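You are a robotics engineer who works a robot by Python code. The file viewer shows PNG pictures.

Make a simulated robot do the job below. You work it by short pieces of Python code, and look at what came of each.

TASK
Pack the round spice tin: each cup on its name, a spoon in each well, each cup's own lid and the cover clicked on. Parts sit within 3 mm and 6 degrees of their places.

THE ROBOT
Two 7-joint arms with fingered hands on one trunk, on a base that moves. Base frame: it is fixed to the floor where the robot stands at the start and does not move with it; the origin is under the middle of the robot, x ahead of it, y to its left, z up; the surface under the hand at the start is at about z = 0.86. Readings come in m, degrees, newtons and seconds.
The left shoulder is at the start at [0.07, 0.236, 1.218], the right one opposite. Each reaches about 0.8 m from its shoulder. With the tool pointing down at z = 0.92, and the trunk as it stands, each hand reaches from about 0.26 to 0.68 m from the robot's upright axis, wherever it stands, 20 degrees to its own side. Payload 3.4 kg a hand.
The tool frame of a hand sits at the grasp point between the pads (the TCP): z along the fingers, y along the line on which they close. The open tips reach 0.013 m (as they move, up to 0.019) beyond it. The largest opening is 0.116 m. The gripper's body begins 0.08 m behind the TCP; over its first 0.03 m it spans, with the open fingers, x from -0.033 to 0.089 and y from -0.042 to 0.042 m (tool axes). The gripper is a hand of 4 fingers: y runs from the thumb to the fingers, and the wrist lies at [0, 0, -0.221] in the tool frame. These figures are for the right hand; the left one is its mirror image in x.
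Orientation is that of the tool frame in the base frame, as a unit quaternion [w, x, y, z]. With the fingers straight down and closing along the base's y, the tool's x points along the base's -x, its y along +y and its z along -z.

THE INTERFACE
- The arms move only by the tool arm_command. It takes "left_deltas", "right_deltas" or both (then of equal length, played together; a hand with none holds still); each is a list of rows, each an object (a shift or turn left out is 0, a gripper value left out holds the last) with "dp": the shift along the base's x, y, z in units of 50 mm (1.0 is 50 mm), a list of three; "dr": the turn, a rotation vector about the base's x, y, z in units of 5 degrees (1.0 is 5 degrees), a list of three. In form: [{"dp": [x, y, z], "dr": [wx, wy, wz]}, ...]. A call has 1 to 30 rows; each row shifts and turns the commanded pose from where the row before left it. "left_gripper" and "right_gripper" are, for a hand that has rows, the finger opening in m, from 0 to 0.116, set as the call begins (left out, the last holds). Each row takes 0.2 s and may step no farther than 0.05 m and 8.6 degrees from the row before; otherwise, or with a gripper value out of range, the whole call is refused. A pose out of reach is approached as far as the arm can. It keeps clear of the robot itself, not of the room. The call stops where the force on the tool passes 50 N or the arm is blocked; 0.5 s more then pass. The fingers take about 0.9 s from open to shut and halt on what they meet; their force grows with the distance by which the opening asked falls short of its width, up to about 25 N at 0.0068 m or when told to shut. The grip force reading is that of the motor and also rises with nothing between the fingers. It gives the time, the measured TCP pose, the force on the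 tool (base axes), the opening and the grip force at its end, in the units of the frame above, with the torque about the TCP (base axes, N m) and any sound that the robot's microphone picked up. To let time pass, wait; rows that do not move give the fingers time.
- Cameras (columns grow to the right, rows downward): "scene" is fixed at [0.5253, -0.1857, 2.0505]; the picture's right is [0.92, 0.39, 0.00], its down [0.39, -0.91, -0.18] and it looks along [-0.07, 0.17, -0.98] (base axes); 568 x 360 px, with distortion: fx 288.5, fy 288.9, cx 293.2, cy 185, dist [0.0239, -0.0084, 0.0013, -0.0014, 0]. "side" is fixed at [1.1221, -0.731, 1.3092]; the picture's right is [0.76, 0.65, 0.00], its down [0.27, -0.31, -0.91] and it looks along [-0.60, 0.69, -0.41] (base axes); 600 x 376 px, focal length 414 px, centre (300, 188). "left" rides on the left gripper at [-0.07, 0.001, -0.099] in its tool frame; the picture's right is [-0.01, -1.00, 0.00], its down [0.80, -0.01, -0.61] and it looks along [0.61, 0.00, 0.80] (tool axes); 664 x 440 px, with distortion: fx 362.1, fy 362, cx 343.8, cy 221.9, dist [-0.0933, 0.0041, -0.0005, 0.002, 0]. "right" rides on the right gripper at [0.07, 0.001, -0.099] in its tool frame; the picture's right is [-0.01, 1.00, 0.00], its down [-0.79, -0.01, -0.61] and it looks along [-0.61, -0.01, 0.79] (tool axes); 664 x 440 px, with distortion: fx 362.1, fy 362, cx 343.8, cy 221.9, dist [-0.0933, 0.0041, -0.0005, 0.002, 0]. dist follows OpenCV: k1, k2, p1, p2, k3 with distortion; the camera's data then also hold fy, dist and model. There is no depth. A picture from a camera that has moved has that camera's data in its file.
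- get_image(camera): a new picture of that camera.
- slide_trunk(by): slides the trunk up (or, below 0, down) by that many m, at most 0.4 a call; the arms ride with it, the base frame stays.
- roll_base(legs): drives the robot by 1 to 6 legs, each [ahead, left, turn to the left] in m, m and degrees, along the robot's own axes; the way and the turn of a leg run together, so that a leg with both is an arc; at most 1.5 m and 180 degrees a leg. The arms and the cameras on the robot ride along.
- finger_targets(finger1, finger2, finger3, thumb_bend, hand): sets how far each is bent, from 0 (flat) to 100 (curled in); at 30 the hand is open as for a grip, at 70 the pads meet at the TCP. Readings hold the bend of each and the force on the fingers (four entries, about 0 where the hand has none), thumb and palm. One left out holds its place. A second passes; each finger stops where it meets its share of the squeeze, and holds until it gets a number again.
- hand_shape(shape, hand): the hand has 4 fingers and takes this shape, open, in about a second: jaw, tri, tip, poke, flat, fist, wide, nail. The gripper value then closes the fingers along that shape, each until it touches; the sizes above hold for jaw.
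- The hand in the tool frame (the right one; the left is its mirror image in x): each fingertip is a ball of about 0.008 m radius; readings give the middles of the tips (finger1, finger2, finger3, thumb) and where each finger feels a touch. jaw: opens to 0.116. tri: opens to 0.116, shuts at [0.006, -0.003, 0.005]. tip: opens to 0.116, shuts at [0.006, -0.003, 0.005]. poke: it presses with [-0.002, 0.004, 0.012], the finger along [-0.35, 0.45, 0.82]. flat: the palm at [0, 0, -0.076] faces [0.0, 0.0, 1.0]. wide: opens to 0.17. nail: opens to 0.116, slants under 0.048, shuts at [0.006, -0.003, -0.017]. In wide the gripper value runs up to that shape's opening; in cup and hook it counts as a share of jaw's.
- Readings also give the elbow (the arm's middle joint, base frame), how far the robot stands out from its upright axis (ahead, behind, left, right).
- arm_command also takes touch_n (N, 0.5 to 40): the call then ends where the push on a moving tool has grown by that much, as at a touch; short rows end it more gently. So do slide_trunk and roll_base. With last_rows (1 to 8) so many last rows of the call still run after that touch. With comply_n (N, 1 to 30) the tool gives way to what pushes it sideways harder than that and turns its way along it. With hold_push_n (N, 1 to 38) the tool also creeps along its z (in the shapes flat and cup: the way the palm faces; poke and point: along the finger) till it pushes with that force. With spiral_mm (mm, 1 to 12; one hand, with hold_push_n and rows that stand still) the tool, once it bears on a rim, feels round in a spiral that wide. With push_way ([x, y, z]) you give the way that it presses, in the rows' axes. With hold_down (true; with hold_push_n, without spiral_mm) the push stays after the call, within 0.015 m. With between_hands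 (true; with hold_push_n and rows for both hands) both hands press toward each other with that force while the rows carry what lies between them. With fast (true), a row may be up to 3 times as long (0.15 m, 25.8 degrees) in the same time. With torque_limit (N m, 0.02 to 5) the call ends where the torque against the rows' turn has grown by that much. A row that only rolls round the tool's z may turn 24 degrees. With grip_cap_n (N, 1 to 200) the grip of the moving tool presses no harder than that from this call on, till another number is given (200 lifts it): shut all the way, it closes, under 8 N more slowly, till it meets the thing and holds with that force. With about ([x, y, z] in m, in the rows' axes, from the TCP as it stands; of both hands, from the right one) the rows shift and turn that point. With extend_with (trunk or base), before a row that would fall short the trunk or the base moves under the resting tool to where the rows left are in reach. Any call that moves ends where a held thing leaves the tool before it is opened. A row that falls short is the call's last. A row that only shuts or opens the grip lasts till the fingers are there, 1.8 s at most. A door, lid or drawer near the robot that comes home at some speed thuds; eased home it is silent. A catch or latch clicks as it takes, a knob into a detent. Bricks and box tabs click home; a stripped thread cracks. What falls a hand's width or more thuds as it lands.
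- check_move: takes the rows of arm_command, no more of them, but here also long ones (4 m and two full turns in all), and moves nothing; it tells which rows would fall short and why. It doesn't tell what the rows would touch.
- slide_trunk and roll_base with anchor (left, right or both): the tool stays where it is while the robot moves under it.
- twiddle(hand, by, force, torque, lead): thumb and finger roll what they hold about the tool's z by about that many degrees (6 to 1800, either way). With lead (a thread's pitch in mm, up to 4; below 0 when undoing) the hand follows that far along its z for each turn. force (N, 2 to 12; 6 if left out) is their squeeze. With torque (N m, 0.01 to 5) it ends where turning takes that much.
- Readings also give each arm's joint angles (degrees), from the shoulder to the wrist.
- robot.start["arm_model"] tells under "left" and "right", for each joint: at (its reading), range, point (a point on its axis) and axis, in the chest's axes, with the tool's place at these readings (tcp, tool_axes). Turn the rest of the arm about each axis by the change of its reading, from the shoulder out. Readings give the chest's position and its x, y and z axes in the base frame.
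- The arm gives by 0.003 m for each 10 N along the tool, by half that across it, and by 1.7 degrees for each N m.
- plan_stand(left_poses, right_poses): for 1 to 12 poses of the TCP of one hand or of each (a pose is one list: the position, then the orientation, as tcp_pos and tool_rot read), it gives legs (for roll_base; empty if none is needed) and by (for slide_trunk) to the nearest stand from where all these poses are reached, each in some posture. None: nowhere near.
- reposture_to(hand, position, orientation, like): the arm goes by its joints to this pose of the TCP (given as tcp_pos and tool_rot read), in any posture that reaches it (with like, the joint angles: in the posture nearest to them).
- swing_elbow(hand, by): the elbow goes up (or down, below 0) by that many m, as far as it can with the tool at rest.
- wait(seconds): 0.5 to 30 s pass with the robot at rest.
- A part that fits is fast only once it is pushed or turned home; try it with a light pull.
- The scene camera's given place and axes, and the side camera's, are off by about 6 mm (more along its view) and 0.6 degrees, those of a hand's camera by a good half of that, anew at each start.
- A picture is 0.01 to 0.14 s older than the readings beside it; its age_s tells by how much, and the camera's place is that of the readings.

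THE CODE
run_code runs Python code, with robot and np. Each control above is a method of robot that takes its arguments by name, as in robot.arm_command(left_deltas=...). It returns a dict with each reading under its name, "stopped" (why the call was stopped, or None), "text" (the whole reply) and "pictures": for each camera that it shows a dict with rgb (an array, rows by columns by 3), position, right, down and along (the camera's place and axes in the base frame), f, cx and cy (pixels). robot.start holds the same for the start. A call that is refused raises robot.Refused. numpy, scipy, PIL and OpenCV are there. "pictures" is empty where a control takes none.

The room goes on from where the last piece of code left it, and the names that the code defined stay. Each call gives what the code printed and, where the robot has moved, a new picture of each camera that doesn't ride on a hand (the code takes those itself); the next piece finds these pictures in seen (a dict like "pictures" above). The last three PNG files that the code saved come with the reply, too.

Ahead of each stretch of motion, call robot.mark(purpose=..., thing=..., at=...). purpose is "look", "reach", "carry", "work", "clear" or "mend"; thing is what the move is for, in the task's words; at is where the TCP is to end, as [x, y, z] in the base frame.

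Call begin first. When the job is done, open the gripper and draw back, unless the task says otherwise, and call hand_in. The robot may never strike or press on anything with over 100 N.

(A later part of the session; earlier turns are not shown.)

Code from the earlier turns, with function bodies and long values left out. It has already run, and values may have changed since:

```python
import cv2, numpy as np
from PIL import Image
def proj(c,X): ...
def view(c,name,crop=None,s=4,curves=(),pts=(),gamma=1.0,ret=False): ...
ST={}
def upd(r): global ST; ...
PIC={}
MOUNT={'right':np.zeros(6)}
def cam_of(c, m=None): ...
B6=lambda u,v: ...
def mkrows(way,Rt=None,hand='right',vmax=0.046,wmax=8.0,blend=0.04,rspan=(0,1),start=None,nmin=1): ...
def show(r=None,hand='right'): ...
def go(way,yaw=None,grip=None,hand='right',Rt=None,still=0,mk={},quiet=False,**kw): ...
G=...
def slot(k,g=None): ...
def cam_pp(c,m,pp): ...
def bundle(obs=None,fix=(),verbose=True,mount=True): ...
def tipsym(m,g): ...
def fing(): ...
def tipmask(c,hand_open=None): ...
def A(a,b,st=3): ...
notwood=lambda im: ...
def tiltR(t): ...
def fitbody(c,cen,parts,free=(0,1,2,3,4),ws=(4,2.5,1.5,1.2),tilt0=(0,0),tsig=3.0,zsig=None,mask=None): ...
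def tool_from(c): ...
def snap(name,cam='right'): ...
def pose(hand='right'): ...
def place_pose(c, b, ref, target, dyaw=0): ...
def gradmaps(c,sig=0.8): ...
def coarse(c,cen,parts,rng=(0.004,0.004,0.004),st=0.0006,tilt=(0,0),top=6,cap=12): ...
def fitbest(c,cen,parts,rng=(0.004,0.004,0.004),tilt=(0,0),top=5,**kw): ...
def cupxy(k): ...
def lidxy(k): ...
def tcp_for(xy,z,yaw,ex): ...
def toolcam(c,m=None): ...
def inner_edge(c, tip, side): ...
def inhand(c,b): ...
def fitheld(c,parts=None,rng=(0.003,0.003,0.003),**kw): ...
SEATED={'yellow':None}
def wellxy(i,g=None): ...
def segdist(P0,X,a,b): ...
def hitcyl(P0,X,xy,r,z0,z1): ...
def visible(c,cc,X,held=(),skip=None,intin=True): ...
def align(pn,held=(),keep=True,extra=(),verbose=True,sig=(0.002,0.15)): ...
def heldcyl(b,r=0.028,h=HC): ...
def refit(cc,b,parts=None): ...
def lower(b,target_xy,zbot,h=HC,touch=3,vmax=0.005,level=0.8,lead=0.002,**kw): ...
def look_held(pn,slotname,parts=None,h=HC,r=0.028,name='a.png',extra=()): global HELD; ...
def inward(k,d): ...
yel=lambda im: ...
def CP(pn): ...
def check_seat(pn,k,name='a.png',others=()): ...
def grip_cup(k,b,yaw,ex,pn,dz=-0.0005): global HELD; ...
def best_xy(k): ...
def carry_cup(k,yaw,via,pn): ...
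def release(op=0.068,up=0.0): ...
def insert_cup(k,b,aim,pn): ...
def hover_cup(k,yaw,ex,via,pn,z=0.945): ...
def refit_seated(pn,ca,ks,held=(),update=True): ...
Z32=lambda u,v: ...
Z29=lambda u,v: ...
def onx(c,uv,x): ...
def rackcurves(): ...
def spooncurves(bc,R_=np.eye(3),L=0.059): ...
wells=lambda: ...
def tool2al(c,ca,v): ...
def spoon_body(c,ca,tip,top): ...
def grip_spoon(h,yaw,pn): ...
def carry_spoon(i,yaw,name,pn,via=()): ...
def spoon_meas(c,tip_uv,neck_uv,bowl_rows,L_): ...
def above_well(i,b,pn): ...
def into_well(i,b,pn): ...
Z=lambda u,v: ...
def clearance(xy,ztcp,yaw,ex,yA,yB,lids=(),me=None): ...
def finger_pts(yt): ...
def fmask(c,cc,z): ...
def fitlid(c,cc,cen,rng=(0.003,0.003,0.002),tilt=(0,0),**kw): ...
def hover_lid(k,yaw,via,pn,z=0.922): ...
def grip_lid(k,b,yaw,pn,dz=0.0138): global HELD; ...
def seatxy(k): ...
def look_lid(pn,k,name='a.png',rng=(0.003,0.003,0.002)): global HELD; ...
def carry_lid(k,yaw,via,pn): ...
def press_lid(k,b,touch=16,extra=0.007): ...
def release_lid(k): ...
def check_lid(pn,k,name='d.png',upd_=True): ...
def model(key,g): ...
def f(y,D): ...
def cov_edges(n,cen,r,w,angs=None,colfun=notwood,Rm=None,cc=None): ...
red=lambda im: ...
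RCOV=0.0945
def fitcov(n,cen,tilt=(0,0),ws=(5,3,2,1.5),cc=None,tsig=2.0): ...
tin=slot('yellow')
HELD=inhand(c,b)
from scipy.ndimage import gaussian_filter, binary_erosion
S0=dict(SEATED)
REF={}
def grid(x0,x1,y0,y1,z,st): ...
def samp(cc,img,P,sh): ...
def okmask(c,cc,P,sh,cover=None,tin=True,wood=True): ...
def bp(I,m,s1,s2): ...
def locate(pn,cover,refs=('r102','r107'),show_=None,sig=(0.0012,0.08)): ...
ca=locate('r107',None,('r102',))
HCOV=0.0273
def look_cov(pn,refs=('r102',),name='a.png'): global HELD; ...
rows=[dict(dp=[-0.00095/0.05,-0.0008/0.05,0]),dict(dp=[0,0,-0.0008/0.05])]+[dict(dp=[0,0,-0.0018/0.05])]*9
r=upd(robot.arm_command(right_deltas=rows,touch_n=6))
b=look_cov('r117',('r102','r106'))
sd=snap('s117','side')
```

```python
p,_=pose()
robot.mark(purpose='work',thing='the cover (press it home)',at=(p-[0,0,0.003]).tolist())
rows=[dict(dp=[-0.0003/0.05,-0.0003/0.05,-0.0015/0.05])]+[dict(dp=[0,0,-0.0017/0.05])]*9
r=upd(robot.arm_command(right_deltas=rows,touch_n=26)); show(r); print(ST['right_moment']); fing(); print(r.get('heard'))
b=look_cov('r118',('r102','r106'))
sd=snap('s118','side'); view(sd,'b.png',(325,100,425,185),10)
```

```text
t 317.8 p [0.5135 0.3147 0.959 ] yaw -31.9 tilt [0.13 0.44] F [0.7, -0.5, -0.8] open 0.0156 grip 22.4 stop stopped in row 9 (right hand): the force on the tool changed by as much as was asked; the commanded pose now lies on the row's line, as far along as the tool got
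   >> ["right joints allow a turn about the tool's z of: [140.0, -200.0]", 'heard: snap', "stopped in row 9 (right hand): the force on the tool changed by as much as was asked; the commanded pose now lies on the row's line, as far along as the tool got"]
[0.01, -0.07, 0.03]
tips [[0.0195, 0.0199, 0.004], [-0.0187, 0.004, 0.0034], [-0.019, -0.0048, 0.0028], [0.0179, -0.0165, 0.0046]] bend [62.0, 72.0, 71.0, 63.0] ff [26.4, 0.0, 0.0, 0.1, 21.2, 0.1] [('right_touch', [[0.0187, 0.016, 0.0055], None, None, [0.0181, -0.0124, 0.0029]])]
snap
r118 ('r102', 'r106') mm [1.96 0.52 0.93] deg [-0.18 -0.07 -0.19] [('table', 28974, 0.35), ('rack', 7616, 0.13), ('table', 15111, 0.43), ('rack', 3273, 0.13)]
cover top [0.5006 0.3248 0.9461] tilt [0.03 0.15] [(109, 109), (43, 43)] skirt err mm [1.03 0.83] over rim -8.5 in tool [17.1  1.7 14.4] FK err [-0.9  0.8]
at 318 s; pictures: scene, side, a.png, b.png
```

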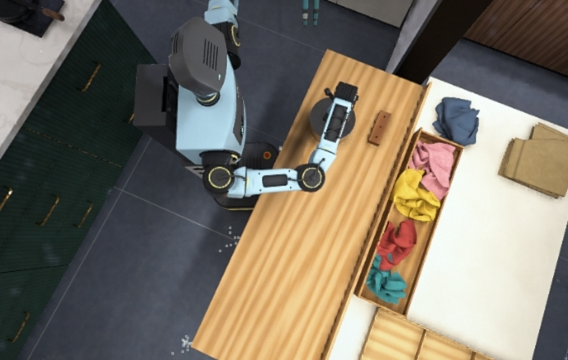

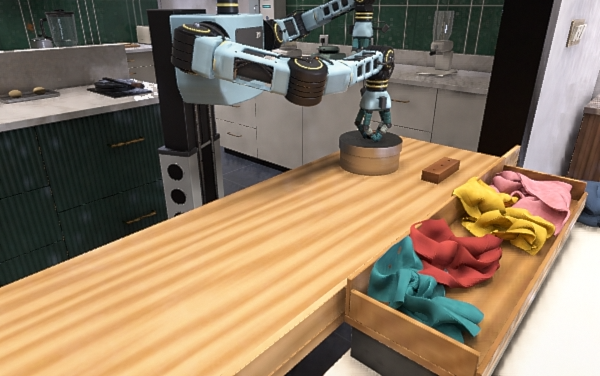

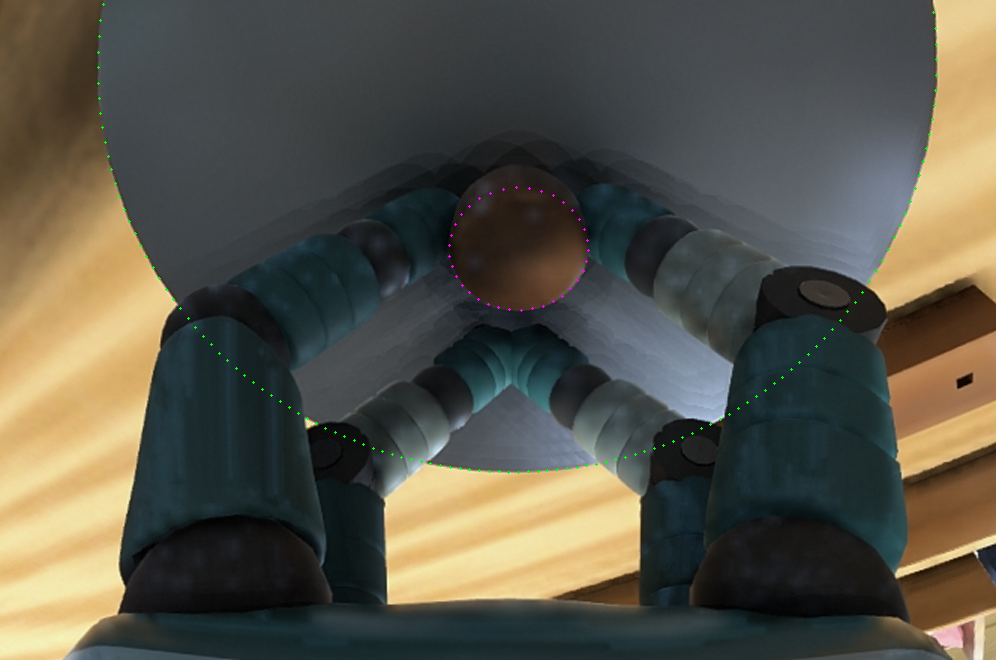

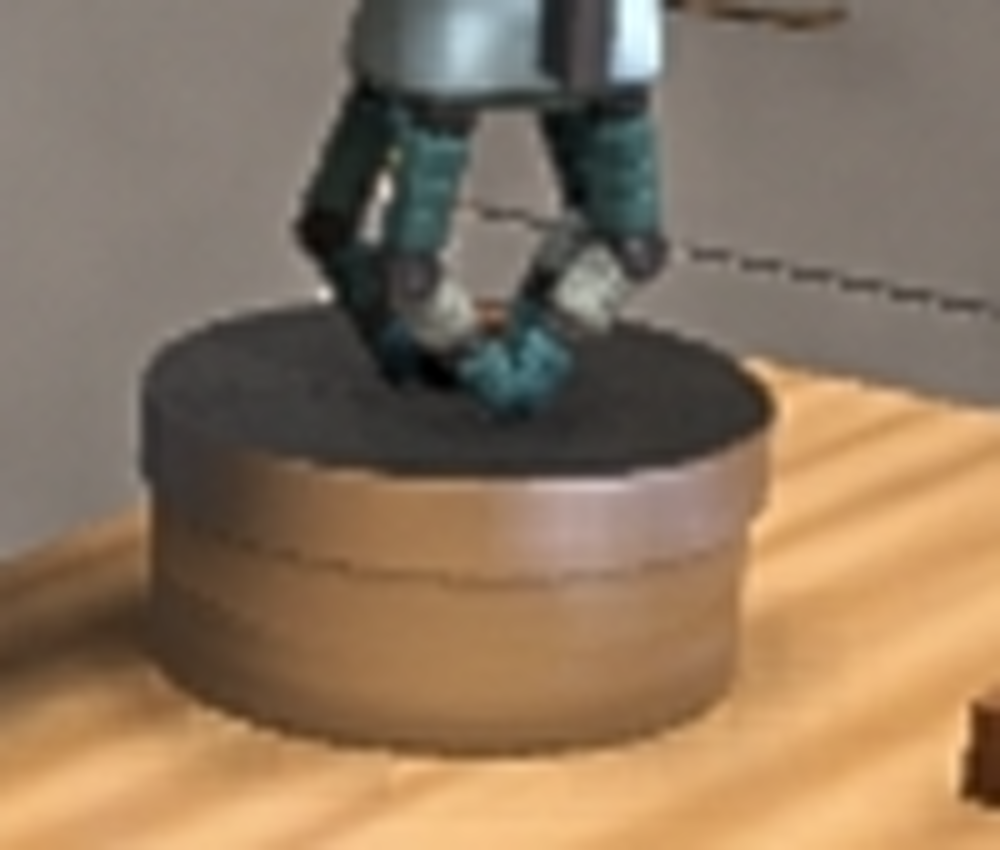

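```python
p,_=pose()
robot.mark(purpose='work',thing='the cover (try it with a light pull)',at=(p+[0,0,0.002]).tolist())
r=upd(robot.arm_command(right_deltas=[dict(dp=[0,0,0.001/0.05])]*2+[dict(dp=[0,0,0])]*3)); show(r); print(ST['right_moment']); print(r['text'][:900])
b=look_cov('r119',('r102','r106'))
```

```text
t 318.9 p [0.5136 0.3146 0.9593] yaw -31.9 tilt [-0.06 -0.22] F [2.2, 1.1, -4.7] open 0.0156 grip 22.2 stop None
   >> ["right joints allow a turn about the tool's z of: [140.0, -200.0]"]
[0.01, -0.09, 0.03]
time_s: 318.9
left_tcp_pos: [0.2665, 0.6137, 1.1258]
left_tool_rot: [0.0, -0.21, 0.978, -0.001]
left_wrist_force: [-0.4, -0.2, 0.0]
left_mean force: [0.08, -0.1, -0.03]
left_moment: [-0.01, -0.03, 0.01]
left_opening: 0.1162
left_finger_force: 0.0
left_shape: jaw
left_bend: [30.0, 30.0, 30.0, 30.0]
left_finger forces: [0.1, 0.0, 0.0, 0.0, 0.0, 0.0]
left_fingertips: [[-0.0192, 0.0659, 0.0051], [0.019, 0.0658, 0.0051], [0.0193, -0.0664, 0.0046], [-0.019, -0.0656, 0.0048]]
left_joint angles: [14.5, 91.2, 8.6, 110.3, 99.6, -111.1, 112.1]
left_elbow: [-0.0179, 0.5704, 1.2356]
right_tcp_pos: [0.5136, 0.3146, 0.9593]
right_tool_rot: [0.0, 0.275, 0.962, -0.002]
right_wrist_force: [2.2, 1.1, -4.7]
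right_mean force: [1.65, 0.77, -3.55]
right_moment: [0.01, -0.09, 0.03]
right_opening: 0.0156
right_finger_force: 22.2
right_shape: tip
right_bend: [62.0, 72.0, 71.0, 63.0]
right_finger forces: [25.7, 0.
r119 ('r102', 'r106') mm [0.86 0.3  0.48] deg [-0.06  0.   -0.21] [('table', 28658, 0.31), ('rack', 7555, 0.13), ('table', 13744, 0.43), ('rack', 3364, 0.13)]
cover top [0.5003 0.3244 0.9467] tilt [0.05 0.26] [(108, 108), (44, 44)] skirt err mm [0.71 0.47] over rim -7.9 in tool [17.2  1.9 14.6] FK err [0.1 0.4]
at 319 s; pictures: scene, side, a.png
```

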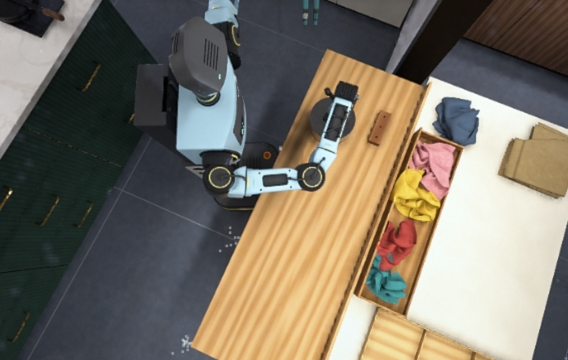

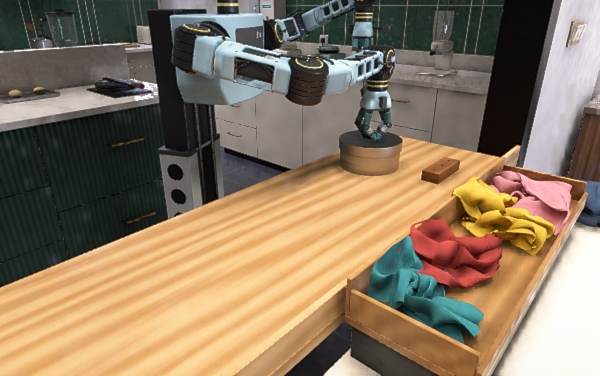

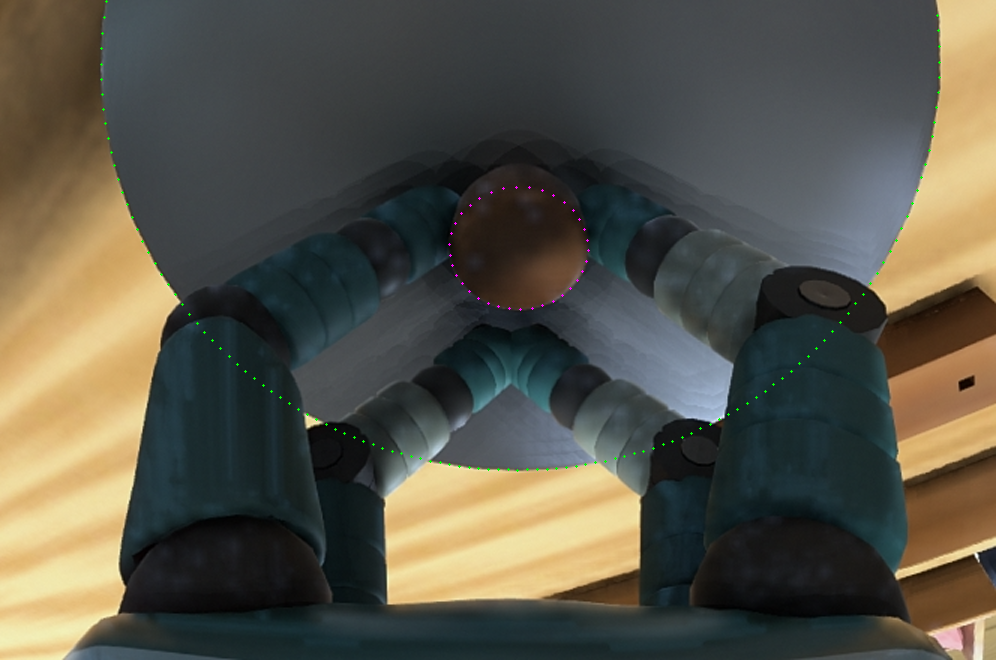

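```python
r=upd(robot.arm_command(right_deltas=[dict(dp=[0,0,0.0011/0.05])]+[dict(dp=[0,0,0])]*3)); show(r); print(r['right_mean force'],r.get('heard'))
b=look_cov('r120',('r102','r106'))
```

```text
t 319.8 p [0.5136 0.3146 0.9595] yaw -31.9 tilt [ 0.02 -0.36] F [2.5, 0.5, -5.7] open 0.0155 grip 21.9 stop None
   >> ["right joints allow a turn about the tool's z of: [140.0, -200.0]"]
[2.06, 0.51, -6.51] None
r120 ('r102', 'r106') mm [0.72 0.81 0.95] deg [-0.09  0.06 -0.12] [('table', 28610, 0.3), ('rack', 7560, 0.13), ('table', 13552, 0.43), ('rack', 3617, 0.15)]
cover top [0.5002 0.3244 0.9468] tilt [0.06 0.25] [(108, 108), (44, 44)] skirt err mm [0.56 0.4 ] over rim -7.8 in tool [17.2  2.  14.8] FK err [ 0.1 -0.2]
at 320 s; pictures: scene, side, a.png
```

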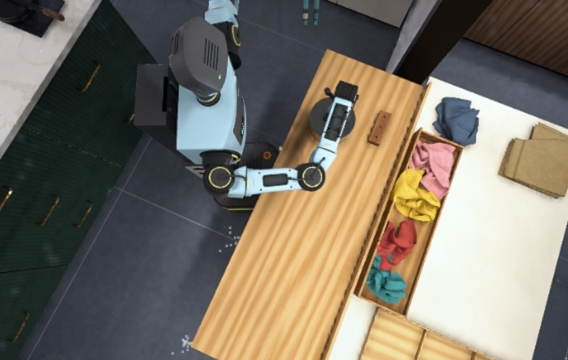

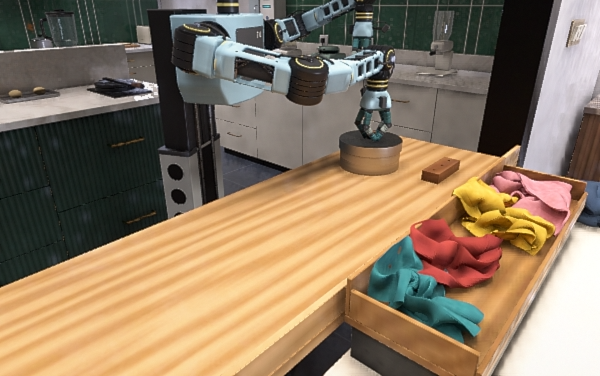

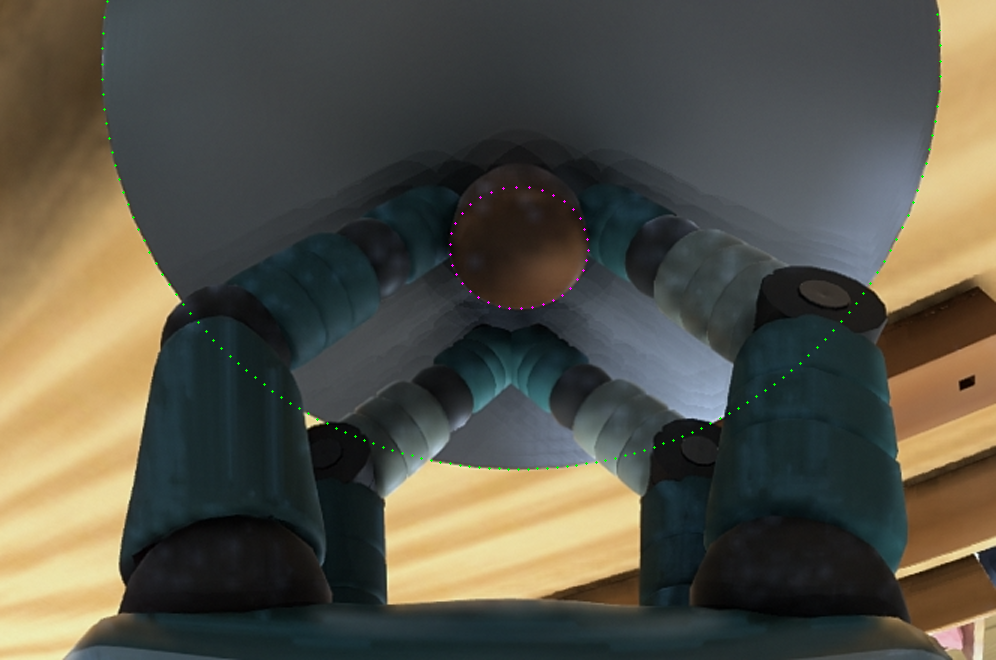

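```python
p,_=pose(); end=[0.48,0.12,1.07]
robot.mark(purpose='clear',thing='the cover',at=end)
r=upd(robot.arm_command(right_deltas=[dict(dp=[0,0,-0.0005/0.05]),dict(dp=[0,0,0]),dict(dp=[0,0,0])],right_gripper=0.052)); show(r); fing()
assert ST['right_opening']>0.04
way=[[p[0],p[1],1.04],end]; mk=dict(blend=0.04,vmax=0.035)
t=robot.check_move(right_deltas=mkrows(way,None,**mk))['text']; assert t.startswith('every row'),t
r=go(way,grip=0.10,mk=mk); print(r.get('heard'))
sd=snap('s121','side'); view(sd,'a.png',(310,90,480,200),7)
sc=snap('c121','scene'); view(sc,'b.png',(270,60,430,200),7)
```

```text
t 321.8 p [0.5128 0.3143 0.9607] yaw -31.9 tilt [ 0.02 -0.36] F [0.2, 0.7, -0.1] open 0.0512 grip 0.1 stop None
   >> ["right joints allow a turn about the tool's z of: [140.0, -200.0]"]
tips [[0.0189, 0.0341, 0.0049], [-0.0189, 0.0339, 0.0054], [-0.0198, -0.034, 0.0053], [0.0187, -0.0329, 0.0058]] bend [52.0, 52.0, 52.0, 52.0] ff [0.0, 0.0, 0.0, 0.1, 0.1, 0.1] [('right_touch', [[0.0188, 0.0166, 0.0046], None, None, [0.0179, -0.0114, 0.0031]])]
t 324.4 p [0.4808 0.1207 1.0702] yaw -31.9 tilt [ 0.05 -0.25] F [0.5, 0.1, 0.4] open 0.1005 grip 0.1 stop None
   >> ["right joints allow a turn about the tool's z of: [120.0, -220.0]"]
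None
at 324 s; pictures: scene, side, a.png, b.png
```

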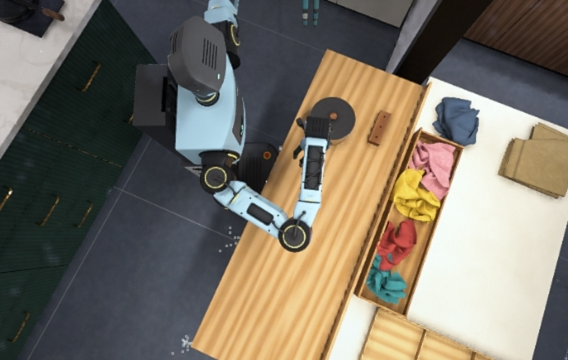

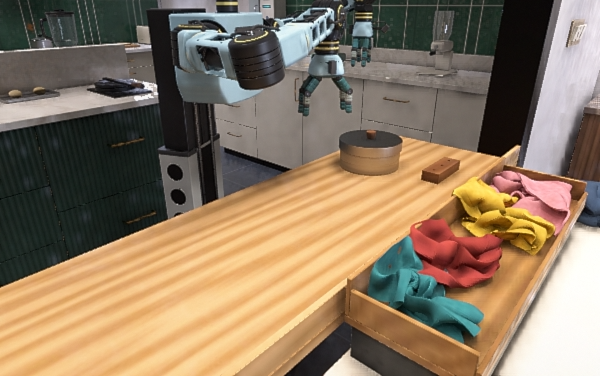

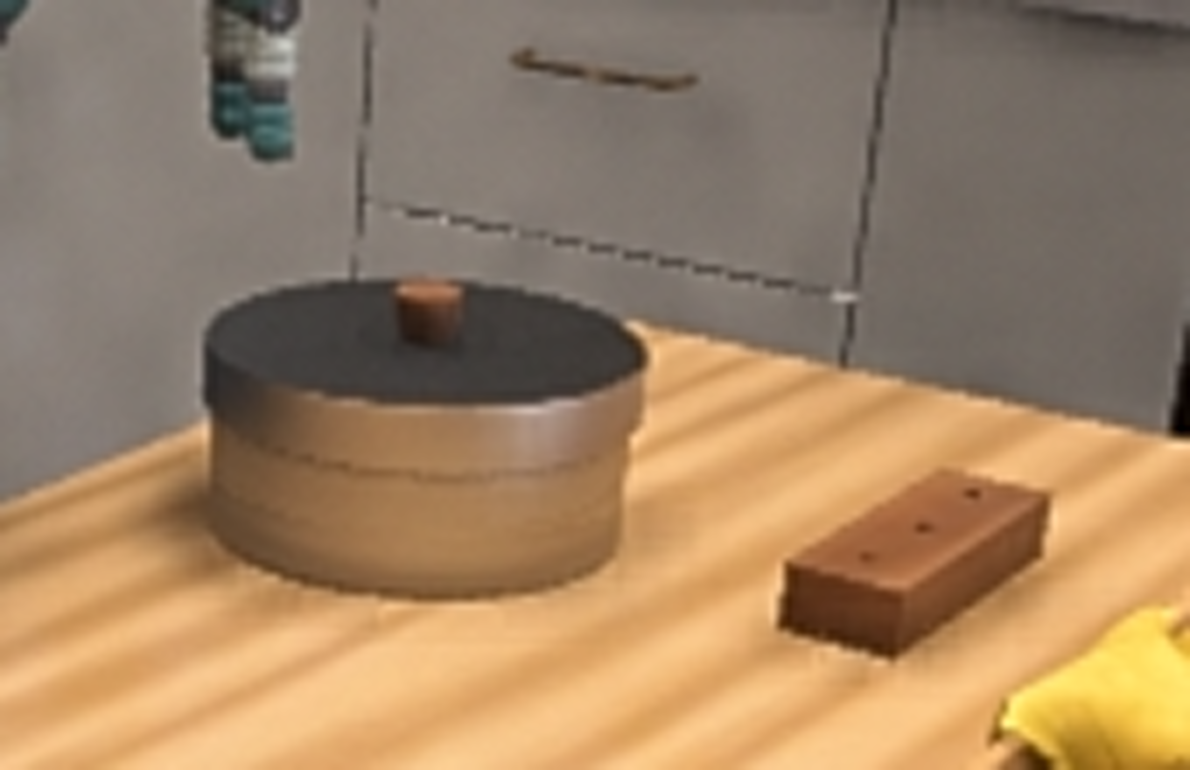

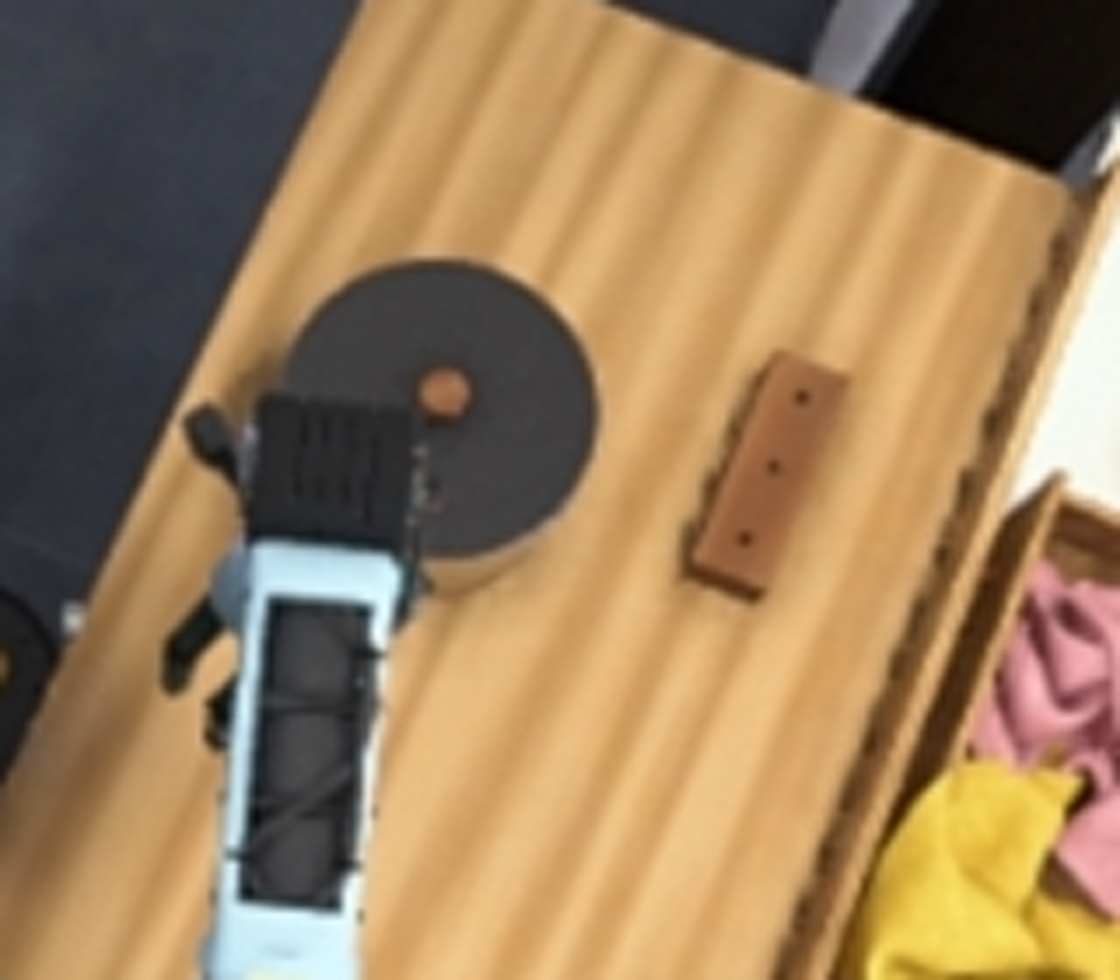

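Request:
hand_in()

```text
Handed in.
```

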